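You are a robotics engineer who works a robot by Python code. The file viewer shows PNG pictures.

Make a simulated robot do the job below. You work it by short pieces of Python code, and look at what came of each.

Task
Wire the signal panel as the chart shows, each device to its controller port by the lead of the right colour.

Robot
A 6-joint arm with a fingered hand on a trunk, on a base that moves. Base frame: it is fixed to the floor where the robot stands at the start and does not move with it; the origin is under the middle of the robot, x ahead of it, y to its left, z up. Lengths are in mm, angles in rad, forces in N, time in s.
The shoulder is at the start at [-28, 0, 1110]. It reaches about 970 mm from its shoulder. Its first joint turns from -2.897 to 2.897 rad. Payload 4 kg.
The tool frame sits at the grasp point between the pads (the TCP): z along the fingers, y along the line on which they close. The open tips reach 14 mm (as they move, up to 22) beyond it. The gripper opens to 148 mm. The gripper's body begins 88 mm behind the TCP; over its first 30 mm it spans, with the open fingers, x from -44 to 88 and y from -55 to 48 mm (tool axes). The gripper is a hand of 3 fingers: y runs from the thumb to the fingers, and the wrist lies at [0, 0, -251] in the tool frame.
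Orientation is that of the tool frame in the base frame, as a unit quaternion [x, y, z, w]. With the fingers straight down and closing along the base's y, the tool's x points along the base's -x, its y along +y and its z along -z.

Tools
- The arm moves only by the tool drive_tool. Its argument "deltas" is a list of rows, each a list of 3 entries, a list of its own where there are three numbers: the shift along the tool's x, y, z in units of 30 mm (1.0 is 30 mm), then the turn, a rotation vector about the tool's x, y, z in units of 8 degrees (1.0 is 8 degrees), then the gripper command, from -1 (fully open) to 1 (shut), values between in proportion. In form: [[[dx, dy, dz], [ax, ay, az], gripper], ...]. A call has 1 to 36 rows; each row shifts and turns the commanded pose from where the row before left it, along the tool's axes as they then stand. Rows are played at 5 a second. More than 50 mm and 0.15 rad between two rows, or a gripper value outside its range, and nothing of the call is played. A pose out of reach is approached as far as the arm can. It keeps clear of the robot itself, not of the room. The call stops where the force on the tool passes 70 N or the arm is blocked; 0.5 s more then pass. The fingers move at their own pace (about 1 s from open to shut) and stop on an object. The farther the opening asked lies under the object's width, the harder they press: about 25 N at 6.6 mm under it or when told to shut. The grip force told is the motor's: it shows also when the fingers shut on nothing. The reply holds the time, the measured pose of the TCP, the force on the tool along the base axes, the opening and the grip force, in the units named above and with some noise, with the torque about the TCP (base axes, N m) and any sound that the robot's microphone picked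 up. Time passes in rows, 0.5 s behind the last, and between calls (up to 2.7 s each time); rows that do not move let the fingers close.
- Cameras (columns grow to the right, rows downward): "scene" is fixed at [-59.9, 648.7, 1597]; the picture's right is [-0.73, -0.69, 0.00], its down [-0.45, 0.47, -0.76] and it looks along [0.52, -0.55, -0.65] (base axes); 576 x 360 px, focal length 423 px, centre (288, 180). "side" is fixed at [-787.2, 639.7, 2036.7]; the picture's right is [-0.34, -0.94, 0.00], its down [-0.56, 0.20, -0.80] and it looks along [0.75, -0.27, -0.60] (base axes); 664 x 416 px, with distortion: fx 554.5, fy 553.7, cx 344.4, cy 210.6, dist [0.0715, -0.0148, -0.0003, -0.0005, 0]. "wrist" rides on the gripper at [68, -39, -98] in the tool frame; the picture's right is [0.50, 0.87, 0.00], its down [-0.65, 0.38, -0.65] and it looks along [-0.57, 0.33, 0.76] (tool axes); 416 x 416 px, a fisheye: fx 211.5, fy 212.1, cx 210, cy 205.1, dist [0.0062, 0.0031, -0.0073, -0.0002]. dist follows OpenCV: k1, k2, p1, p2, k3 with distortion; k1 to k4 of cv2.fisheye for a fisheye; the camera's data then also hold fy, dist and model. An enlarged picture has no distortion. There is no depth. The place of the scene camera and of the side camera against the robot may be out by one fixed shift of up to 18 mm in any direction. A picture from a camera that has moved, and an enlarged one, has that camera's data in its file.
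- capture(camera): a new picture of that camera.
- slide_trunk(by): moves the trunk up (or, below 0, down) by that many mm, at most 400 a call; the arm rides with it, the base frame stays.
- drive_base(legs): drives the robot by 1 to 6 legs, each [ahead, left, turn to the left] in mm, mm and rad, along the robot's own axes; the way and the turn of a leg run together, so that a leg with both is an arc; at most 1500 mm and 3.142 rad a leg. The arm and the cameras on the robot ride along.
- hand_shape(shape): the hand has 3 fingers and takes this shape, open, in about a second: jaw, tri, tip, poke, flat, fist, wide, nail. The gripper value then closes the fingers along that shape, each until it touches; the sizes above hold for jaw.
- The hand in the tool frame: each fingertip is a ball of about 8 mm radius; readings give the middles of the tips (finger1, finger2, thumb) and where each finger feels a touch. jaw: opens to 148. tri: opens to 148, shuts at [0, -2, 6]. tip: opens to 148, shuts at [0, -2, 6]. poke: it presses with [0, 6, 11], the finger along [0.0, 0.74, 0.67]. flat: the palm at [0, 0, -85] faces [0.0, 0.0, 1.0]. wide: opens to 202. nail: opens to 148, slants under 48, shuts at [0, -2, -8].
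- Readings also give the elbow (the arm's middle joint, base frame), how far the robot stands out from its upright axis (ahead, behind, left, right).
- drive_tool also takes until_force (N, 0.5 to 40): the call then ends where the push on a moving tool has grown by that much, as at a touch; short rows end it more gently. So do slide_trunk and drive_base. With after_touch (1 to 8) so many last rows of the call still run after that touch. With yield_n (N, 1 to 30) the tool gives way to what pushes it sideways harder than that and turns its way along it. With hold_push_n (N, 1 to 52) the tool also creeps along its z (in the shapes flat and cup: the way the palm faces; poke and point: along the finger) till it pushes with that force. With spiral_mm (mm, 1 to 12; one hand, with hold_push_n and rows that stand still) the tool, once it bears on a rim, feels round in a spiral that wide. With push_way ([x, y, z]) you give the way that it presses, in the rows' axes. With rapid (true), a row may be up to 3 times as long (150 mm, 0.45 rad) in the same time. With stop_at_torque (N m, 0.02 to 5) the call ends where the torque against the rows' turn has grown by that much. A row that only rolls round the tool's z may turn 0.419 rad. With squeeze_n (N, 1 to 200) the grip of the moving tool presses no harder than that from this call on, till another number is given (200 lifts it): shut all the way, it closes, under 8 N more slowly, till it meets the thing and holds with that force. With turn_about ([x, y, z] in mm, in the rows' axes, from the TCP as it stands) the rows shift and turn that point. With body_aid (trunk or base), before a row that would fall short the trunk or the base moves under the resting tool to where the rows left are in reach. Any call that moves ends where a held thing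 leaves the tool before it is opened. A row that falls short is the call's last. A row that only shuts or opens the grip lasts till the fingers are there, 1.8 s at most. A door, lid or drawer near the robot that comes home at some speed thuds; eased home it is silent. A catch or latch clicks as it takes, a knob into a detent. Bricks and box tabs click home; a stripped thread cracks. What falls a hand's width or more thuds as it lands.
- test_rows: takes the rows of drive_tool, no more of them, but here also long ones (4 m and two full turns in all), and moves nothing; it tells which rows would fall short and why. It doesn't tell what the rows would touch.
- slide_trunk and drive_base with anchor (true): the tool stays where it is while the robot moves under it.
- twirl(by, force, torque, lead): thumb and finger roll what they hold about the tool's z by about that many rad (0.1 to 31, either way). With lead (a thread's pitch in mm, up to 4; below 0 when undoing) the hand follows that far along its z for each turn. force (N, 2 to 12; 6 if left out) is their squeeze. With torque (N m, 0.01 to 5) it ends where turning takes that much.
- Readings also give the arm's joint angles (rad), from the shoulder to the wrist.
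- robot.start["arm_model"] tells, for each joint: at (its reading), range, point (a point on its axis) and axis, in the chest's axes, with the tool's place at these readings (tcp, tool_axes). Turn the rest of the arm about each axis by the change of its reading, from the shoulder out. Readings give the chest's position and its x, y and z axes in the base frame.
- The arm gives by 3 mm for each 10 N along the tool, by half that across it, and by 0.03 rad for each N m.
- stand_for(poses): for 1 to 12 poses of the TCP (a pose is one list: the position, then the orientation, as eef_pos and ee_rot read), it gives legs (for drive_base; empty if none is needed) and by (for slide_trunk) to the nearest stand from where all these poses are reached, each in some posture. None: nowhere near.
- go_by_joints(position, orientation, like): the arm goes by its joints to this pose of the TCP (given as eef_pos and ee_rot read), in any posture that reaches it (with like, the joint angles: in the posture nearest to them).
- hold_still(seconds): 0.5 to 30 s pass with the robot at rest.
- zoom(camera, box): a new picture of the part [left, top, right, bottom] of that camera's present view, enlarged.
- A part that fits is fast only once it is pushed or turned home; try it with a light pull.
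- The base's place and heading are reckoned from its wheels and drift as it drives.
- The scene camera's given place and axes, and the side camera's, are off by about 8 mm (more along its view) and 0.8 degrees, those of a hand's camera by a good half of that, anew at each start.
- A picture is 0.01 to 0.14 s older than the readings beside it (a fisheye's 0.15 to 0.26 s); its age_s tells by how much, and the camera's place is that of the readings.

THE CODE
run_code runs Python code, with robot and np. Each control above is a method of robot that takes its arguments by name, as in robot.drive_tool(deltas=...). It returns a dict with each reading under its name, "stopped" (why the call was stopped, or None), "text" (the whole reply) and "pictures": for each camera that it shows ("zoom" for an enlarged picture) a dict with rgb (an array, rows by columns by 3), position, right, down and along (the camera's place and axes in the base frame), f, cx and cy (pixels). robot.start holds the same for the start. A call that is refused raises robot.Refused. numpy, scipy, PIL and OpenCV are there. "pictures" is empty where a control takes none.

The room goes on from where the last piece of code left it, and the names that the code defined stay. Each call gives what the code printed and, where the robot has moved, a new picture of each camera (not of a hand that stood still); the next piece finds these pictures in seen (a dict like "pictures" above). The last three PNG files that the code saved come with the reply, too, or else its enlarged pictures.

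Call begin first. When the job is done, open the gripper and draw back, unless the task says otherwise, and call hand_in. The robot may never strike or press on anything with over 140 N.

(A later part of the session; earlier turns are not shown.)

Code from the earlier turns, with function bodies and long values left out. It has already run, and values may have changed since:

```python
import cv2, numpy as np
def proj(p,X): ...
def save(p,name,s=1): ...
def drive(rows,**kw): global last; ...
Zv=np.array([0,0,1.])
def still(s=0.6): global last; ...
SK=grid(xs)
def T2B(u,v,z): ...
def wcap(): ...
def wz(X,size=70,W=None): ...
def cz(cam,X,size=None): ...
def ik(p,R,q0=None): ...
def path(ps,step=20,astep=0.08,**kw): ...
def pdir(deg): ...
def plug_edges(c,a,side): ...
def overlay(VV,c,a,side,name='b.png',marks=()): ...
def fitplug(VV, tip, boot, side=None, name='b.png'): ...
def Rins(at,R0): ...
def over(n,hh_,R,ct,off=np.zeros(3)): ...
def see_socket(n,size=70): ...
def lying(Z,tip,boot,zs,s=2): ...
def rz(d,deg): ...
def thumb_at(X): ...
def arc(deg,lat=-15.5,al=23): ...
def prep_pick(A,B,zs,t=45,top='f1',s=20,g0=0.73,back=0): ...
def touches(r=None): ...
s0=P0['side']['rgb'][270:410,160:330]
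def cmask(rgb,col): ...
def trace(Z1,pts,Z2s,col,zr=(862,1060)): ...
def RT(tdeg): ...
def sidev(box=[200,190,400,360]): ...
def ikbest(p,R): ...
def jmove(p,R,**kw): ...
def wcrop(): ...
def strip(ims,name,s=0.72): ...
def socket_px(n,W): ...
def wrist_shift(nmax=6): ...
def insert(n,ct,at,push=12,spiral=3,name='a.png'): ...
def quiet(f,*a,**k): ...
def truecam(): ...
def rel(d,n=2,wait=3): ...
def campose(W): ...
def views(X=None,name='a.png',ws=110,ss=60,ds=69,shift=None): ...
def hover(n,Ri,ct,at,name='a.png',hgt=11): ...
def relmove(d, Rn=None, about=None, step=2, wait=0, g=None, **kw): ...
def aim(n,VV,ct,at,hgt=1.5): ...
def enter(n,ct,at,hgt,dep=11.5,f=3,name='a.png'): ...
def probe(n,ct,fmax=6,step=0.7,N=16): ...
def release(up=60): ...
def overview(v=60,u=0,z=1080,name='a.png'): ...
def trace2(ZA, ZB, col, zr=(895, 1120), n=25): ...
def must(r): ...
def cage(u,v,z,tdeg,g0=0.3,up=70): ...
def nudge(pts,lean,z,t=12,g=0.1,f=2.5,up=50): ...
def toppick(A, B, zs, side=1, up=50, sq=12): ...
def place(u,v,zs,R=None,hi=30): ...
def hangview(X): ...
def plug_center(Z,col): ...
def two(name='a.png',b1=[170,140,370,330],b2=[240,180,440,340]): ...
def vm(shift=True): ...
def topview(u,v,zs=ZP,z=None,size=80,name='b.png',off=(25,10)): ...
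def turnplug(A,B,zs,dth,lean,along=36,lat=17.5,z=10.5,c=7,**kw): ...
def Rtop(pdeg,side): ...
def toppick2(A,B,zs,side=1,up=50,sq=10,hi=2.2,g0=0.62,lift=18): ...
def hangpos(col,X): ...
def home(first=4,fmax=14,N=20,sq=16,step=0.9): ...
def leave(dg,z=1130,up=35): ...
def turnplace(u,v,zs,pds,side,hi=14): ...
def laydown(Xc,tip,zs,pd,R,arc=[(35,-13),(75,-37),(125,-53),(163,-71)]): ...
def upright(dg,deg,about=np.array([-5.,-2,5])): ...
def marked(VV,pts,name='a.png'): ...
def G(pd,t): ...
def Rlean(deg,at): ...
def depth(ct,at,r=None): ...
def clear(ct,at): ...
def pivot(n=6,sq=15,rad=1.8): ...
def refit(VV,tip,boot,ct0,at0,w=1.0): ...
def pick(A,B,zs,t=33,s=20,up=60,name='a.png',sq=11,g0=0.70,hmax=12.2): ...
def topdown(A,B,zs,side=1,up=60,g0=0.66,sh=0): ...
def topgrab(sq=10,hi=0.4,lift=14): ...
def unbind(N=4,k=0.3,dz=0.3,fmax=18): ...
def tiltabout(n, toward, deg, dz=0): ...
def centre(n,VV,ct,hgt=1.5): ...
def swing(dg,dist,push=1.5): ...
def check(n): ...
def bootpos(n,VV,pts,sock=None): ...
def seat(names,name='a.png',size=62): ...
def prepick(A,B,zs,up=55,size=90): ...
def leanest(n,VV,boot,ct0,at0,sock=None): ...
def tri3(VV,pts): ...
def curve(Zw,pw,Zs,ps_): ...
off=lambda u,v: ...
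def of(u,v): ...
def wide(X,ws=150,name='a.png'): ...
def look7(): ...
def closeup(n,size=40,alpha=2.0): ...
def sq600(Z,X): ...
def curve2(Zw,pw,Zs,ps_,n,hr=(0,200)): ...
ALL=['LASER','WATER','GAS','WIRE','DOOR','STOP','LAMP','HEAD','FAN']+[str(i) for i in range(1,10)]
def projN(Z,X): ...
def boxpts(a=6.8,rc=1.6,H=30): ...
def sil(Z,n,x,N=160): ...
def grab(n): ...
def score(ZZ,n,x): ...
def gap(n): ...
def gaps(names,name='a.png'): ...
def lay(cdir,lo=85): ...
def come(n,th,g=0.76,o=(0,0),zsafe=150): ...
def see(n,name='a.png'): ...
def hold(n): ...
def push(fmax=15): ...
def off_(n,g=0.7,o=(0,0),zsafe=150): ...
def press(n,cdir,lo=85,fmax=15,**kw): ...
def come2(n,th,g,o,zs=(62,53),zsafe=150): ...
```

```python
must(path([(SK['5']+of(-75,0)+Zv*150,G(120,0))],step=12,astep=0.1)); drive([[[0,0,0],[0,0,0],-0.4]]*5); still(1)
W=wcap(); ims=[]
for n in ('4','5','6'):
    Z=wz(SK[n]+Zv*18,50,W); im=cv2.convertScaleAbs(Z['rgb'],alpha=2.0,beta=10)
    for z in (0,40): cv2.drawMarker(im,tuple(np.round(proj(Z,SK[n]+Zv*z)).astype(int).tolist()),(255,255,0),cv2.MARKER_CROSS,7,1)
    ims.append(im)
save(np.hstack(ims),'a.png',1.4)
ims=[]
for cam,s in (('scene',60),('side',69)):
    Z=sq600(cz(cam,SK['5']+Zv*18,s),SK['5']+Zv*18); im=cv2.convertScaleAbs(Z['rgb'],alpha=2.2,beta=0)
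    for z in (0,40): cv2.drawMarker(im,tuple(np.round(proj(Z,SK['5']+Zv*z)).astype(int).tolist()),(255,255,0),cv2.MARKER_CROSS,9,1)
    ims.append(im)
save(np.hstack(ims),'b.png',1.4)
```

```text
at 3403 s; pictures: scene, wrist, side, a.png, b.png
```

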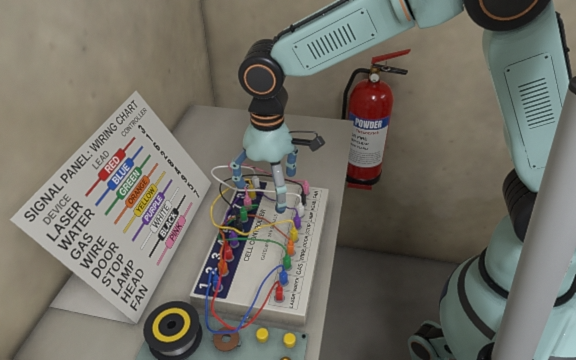

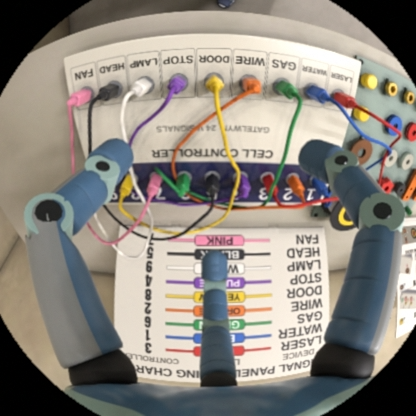

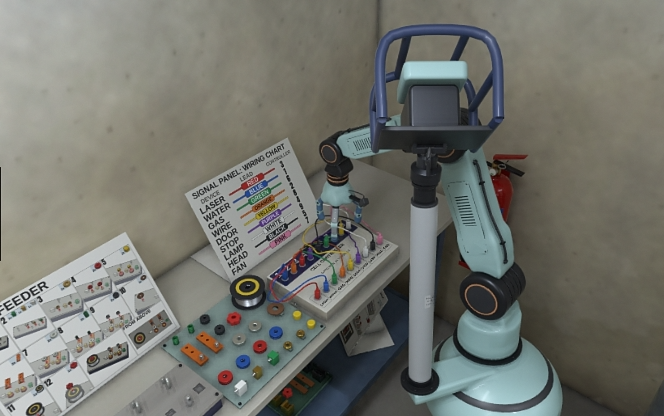

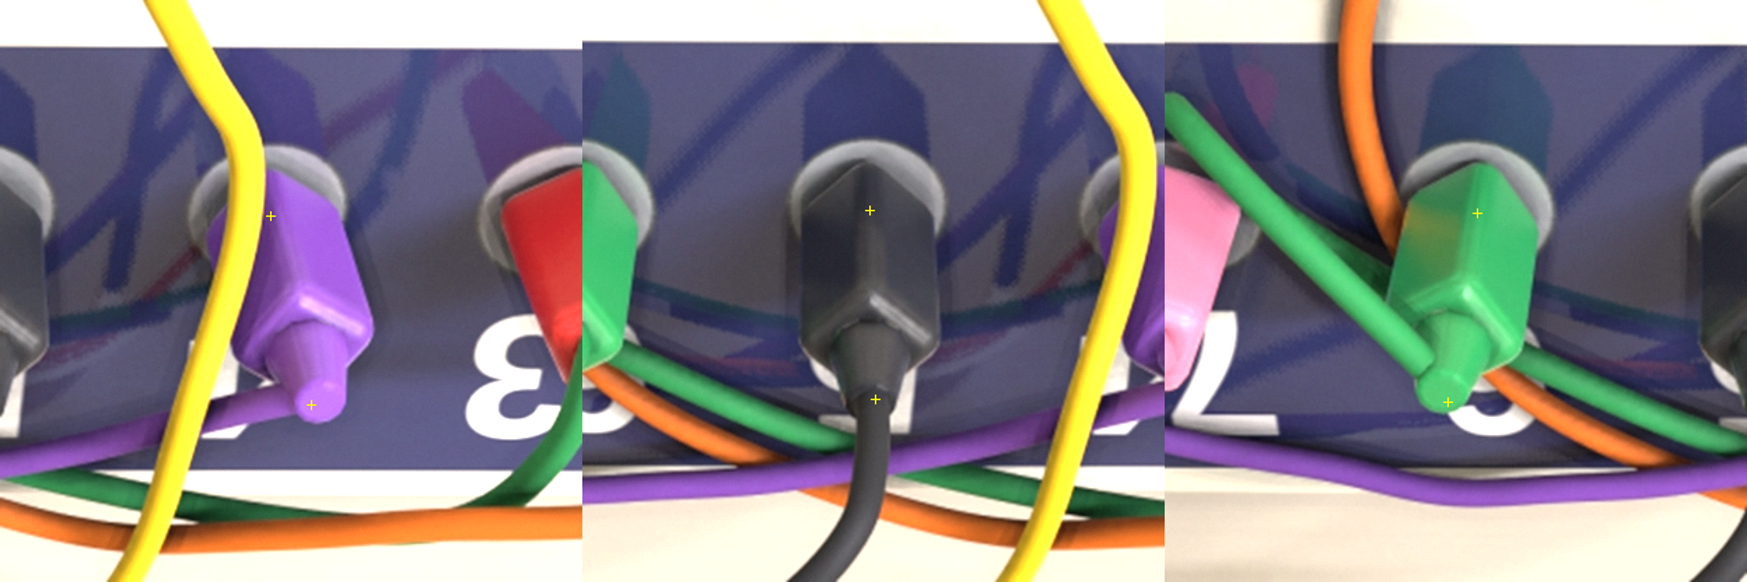

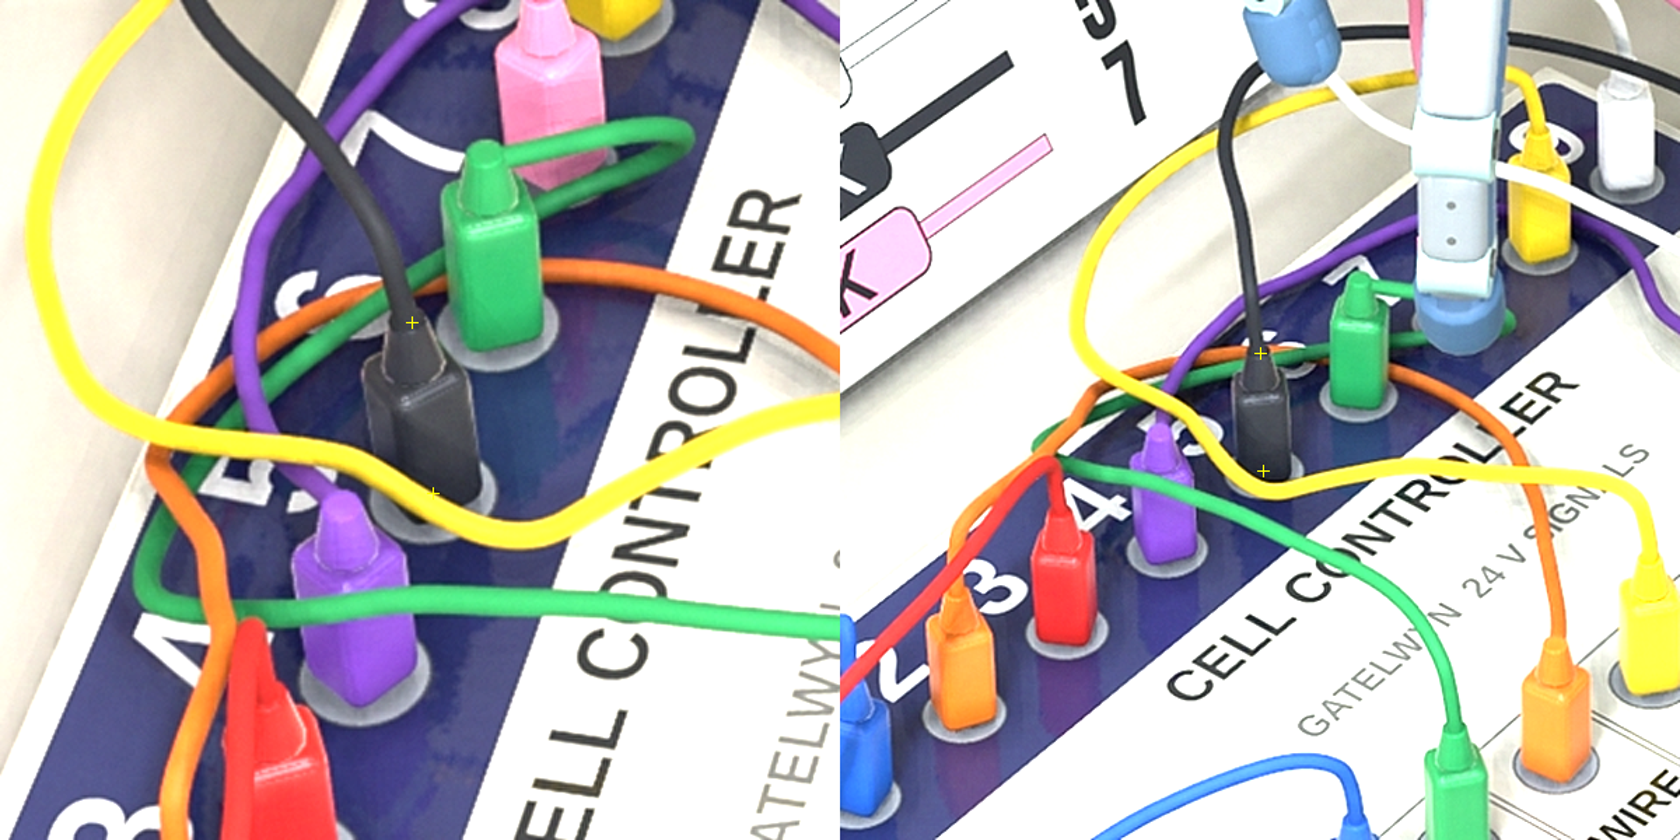

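```python
must(path([(SK['5']+of(-85,-40)+Zv*230,G(120,0)),(T2B(-60,-200,1210),G(120,0))],step=12)); drive([[[0,0,0],[0,0,0],-1]]*5)
r=robot.hold_still(seconds=8); print(r.get('heard'))
res={n:gap(n) for n in ALL}
print({n:round(float(res[n][0][1]),1) for n in ALL})
print({n:round(float(np.hypot(*res[n][0][4:])),1) for n in ALL})
print(type(s0), list(s0.keys()) if isinstance(s0,dict) else None)
Zc=robot.zoom(camera='side',box=[175,130,415,340])['pictures']['zoom']['rgb']
save(Zc,'a.png',2.4)
```

```text
None
{'LASER': 0.6, 'WATER': 0.6, 'GAS': 0.9, 'WIRE': 0.9, 'DOOR': 0.8, 'STOP': 0.7, 'LAMP': 0.7, 'HEAD': 0.6, 'FAN': 0.6, '1': 0.6, '2': 1.0, '3': 0.4, '4': 1.3, '5': 0.8, '6': 0.7, '7': 0.8, '8': 0.8, '9': 1.2}
{'LASER': 1.6, 'WATER': 1.7, 'GAS': 1.3, 'WIRE': 1.4, 'DOOR': 1.4, 'STOP': 2.0, 'LAMP': 0.3, 'HEAD': 2.7, 'FAN': 1.1, '1': 2.3, '2': 0.2, '3': 1.5, '4': 2.6, '5': 0.2, '6': 1.5, '7': 0.4, '8': 0.8, '9': 1.3}
<class 'numpy.ndarray'> None
at 3418 s; pictures: scene, wrist, side, a.png
```

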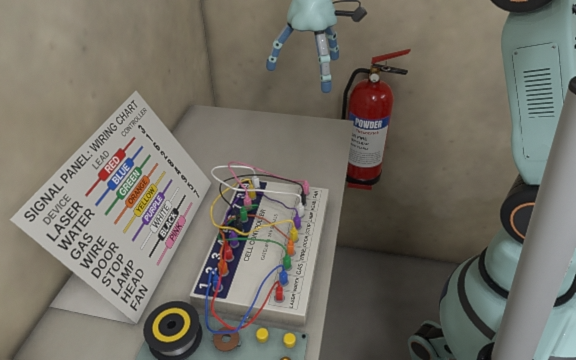

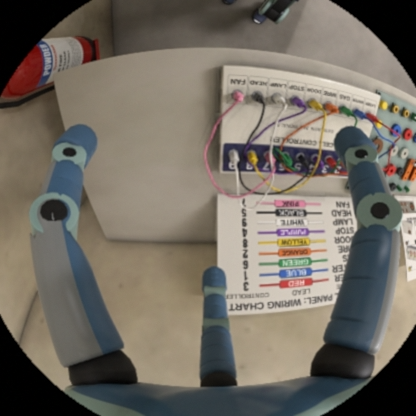

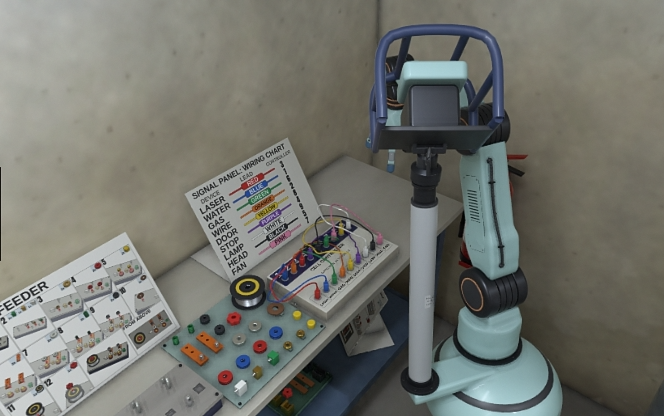

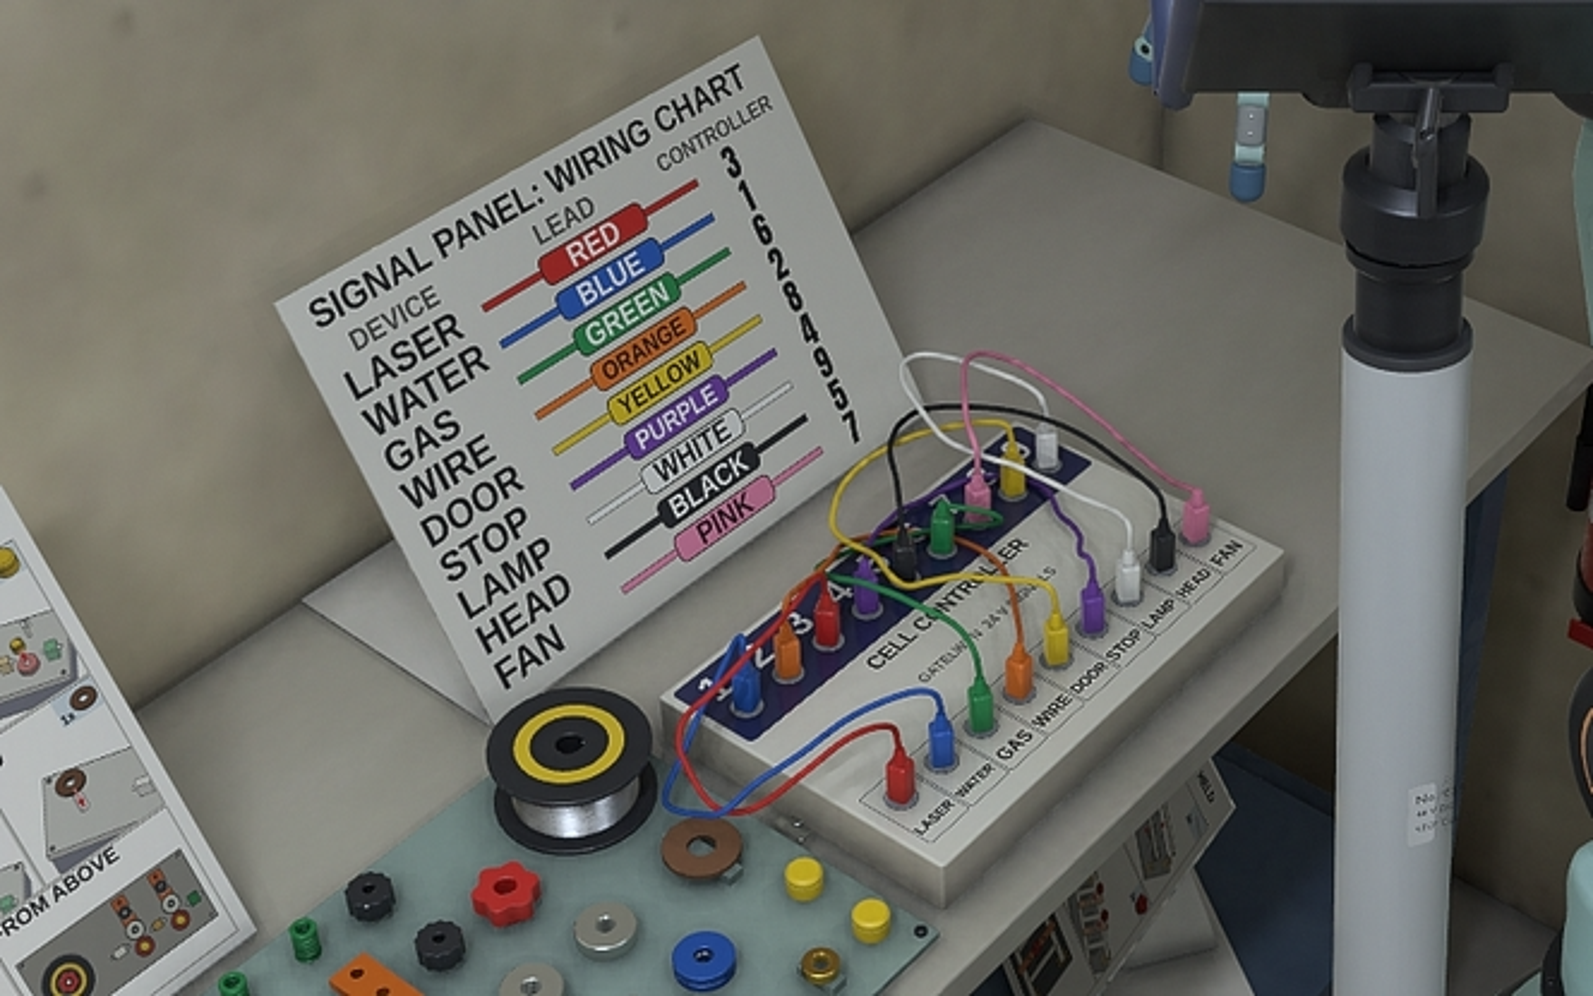

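```python
P0=robot.start['pictures']
now={c:robot.capture(camera=c)['pictures'][c]['rgb'] for c in ('scene','side')}
a=P0['side']['rgb'][130:416,0:480]; b=now['side'][130:416,0:480]
d=np.clip(np.abs(a.astype(float)*b.mean()/a.mean()-b.astype(float))*3,0,255).astype(np.uint8)
save(np.vstack([np.hstack([a,b]),np.hstack([d,np.zeros_like(d)])]),'a.png',1.9)
a=P0['scene']['rgb']; b=now['scene']; d=np.clip(np.abs(a.astype(float)-b.astype(float))*3,0,255).astype(np.uint8)
save(np.hstack([a,b,d]),'b.png',1.05)
```

```text
at 3418 s; pictures: a.png, b.png
```

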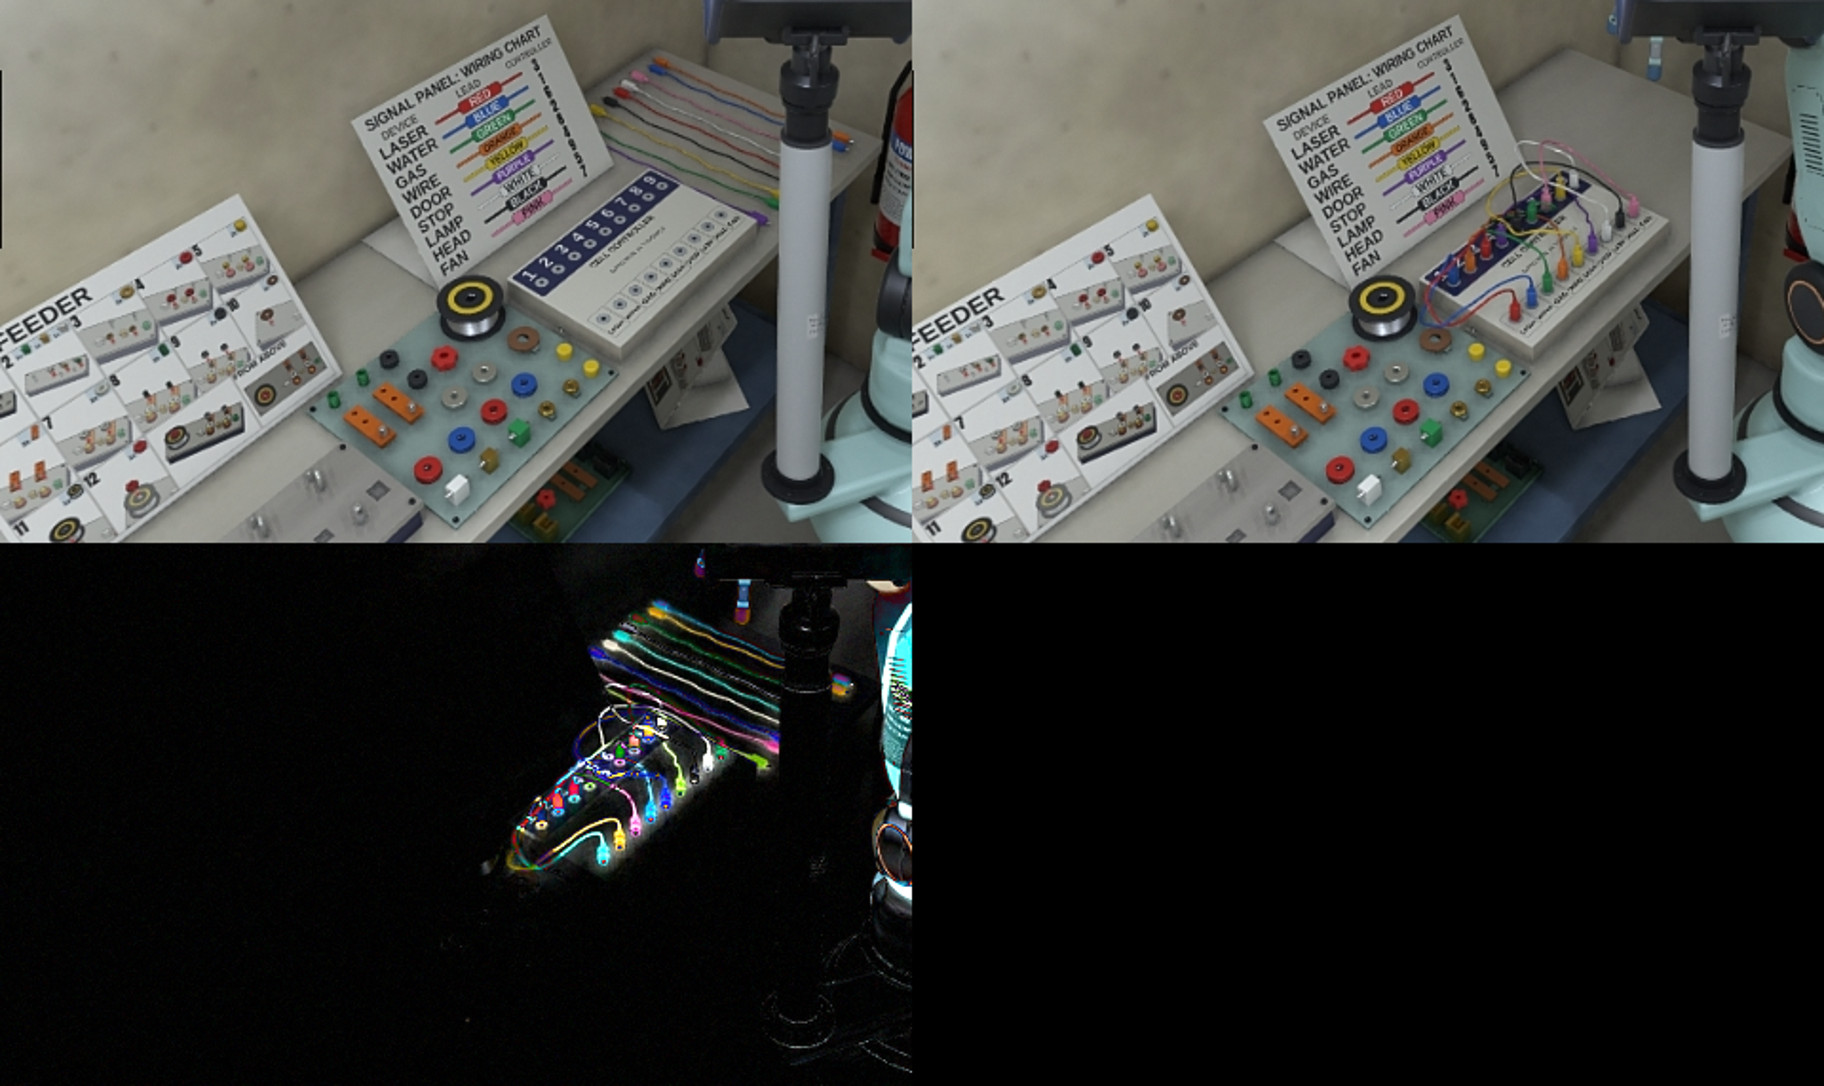

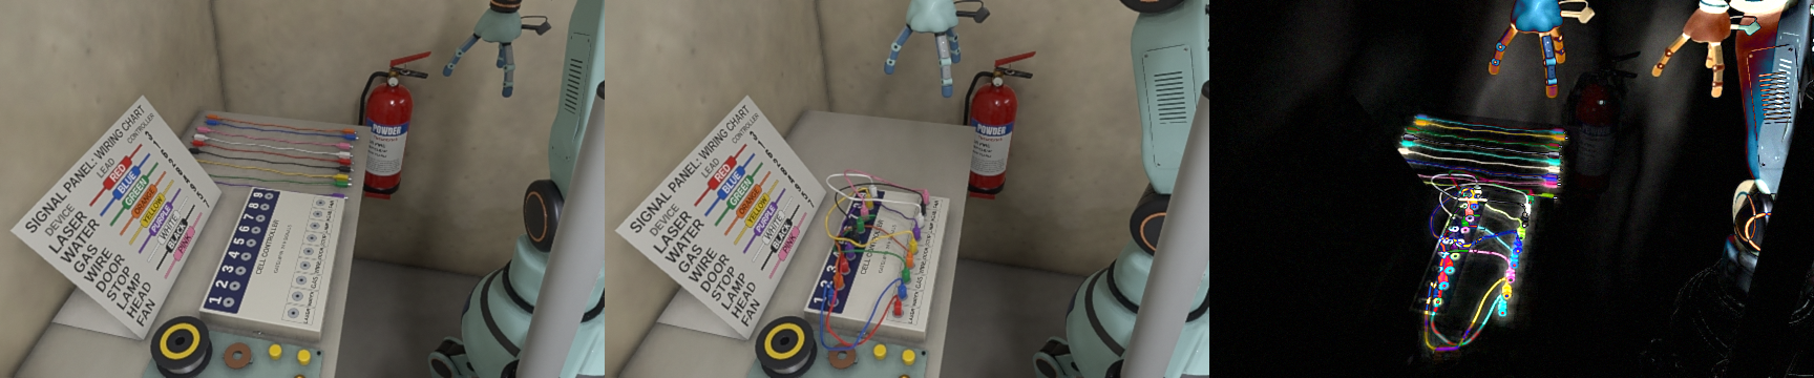

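Request:
hand_in()

```text
Handed in.
```

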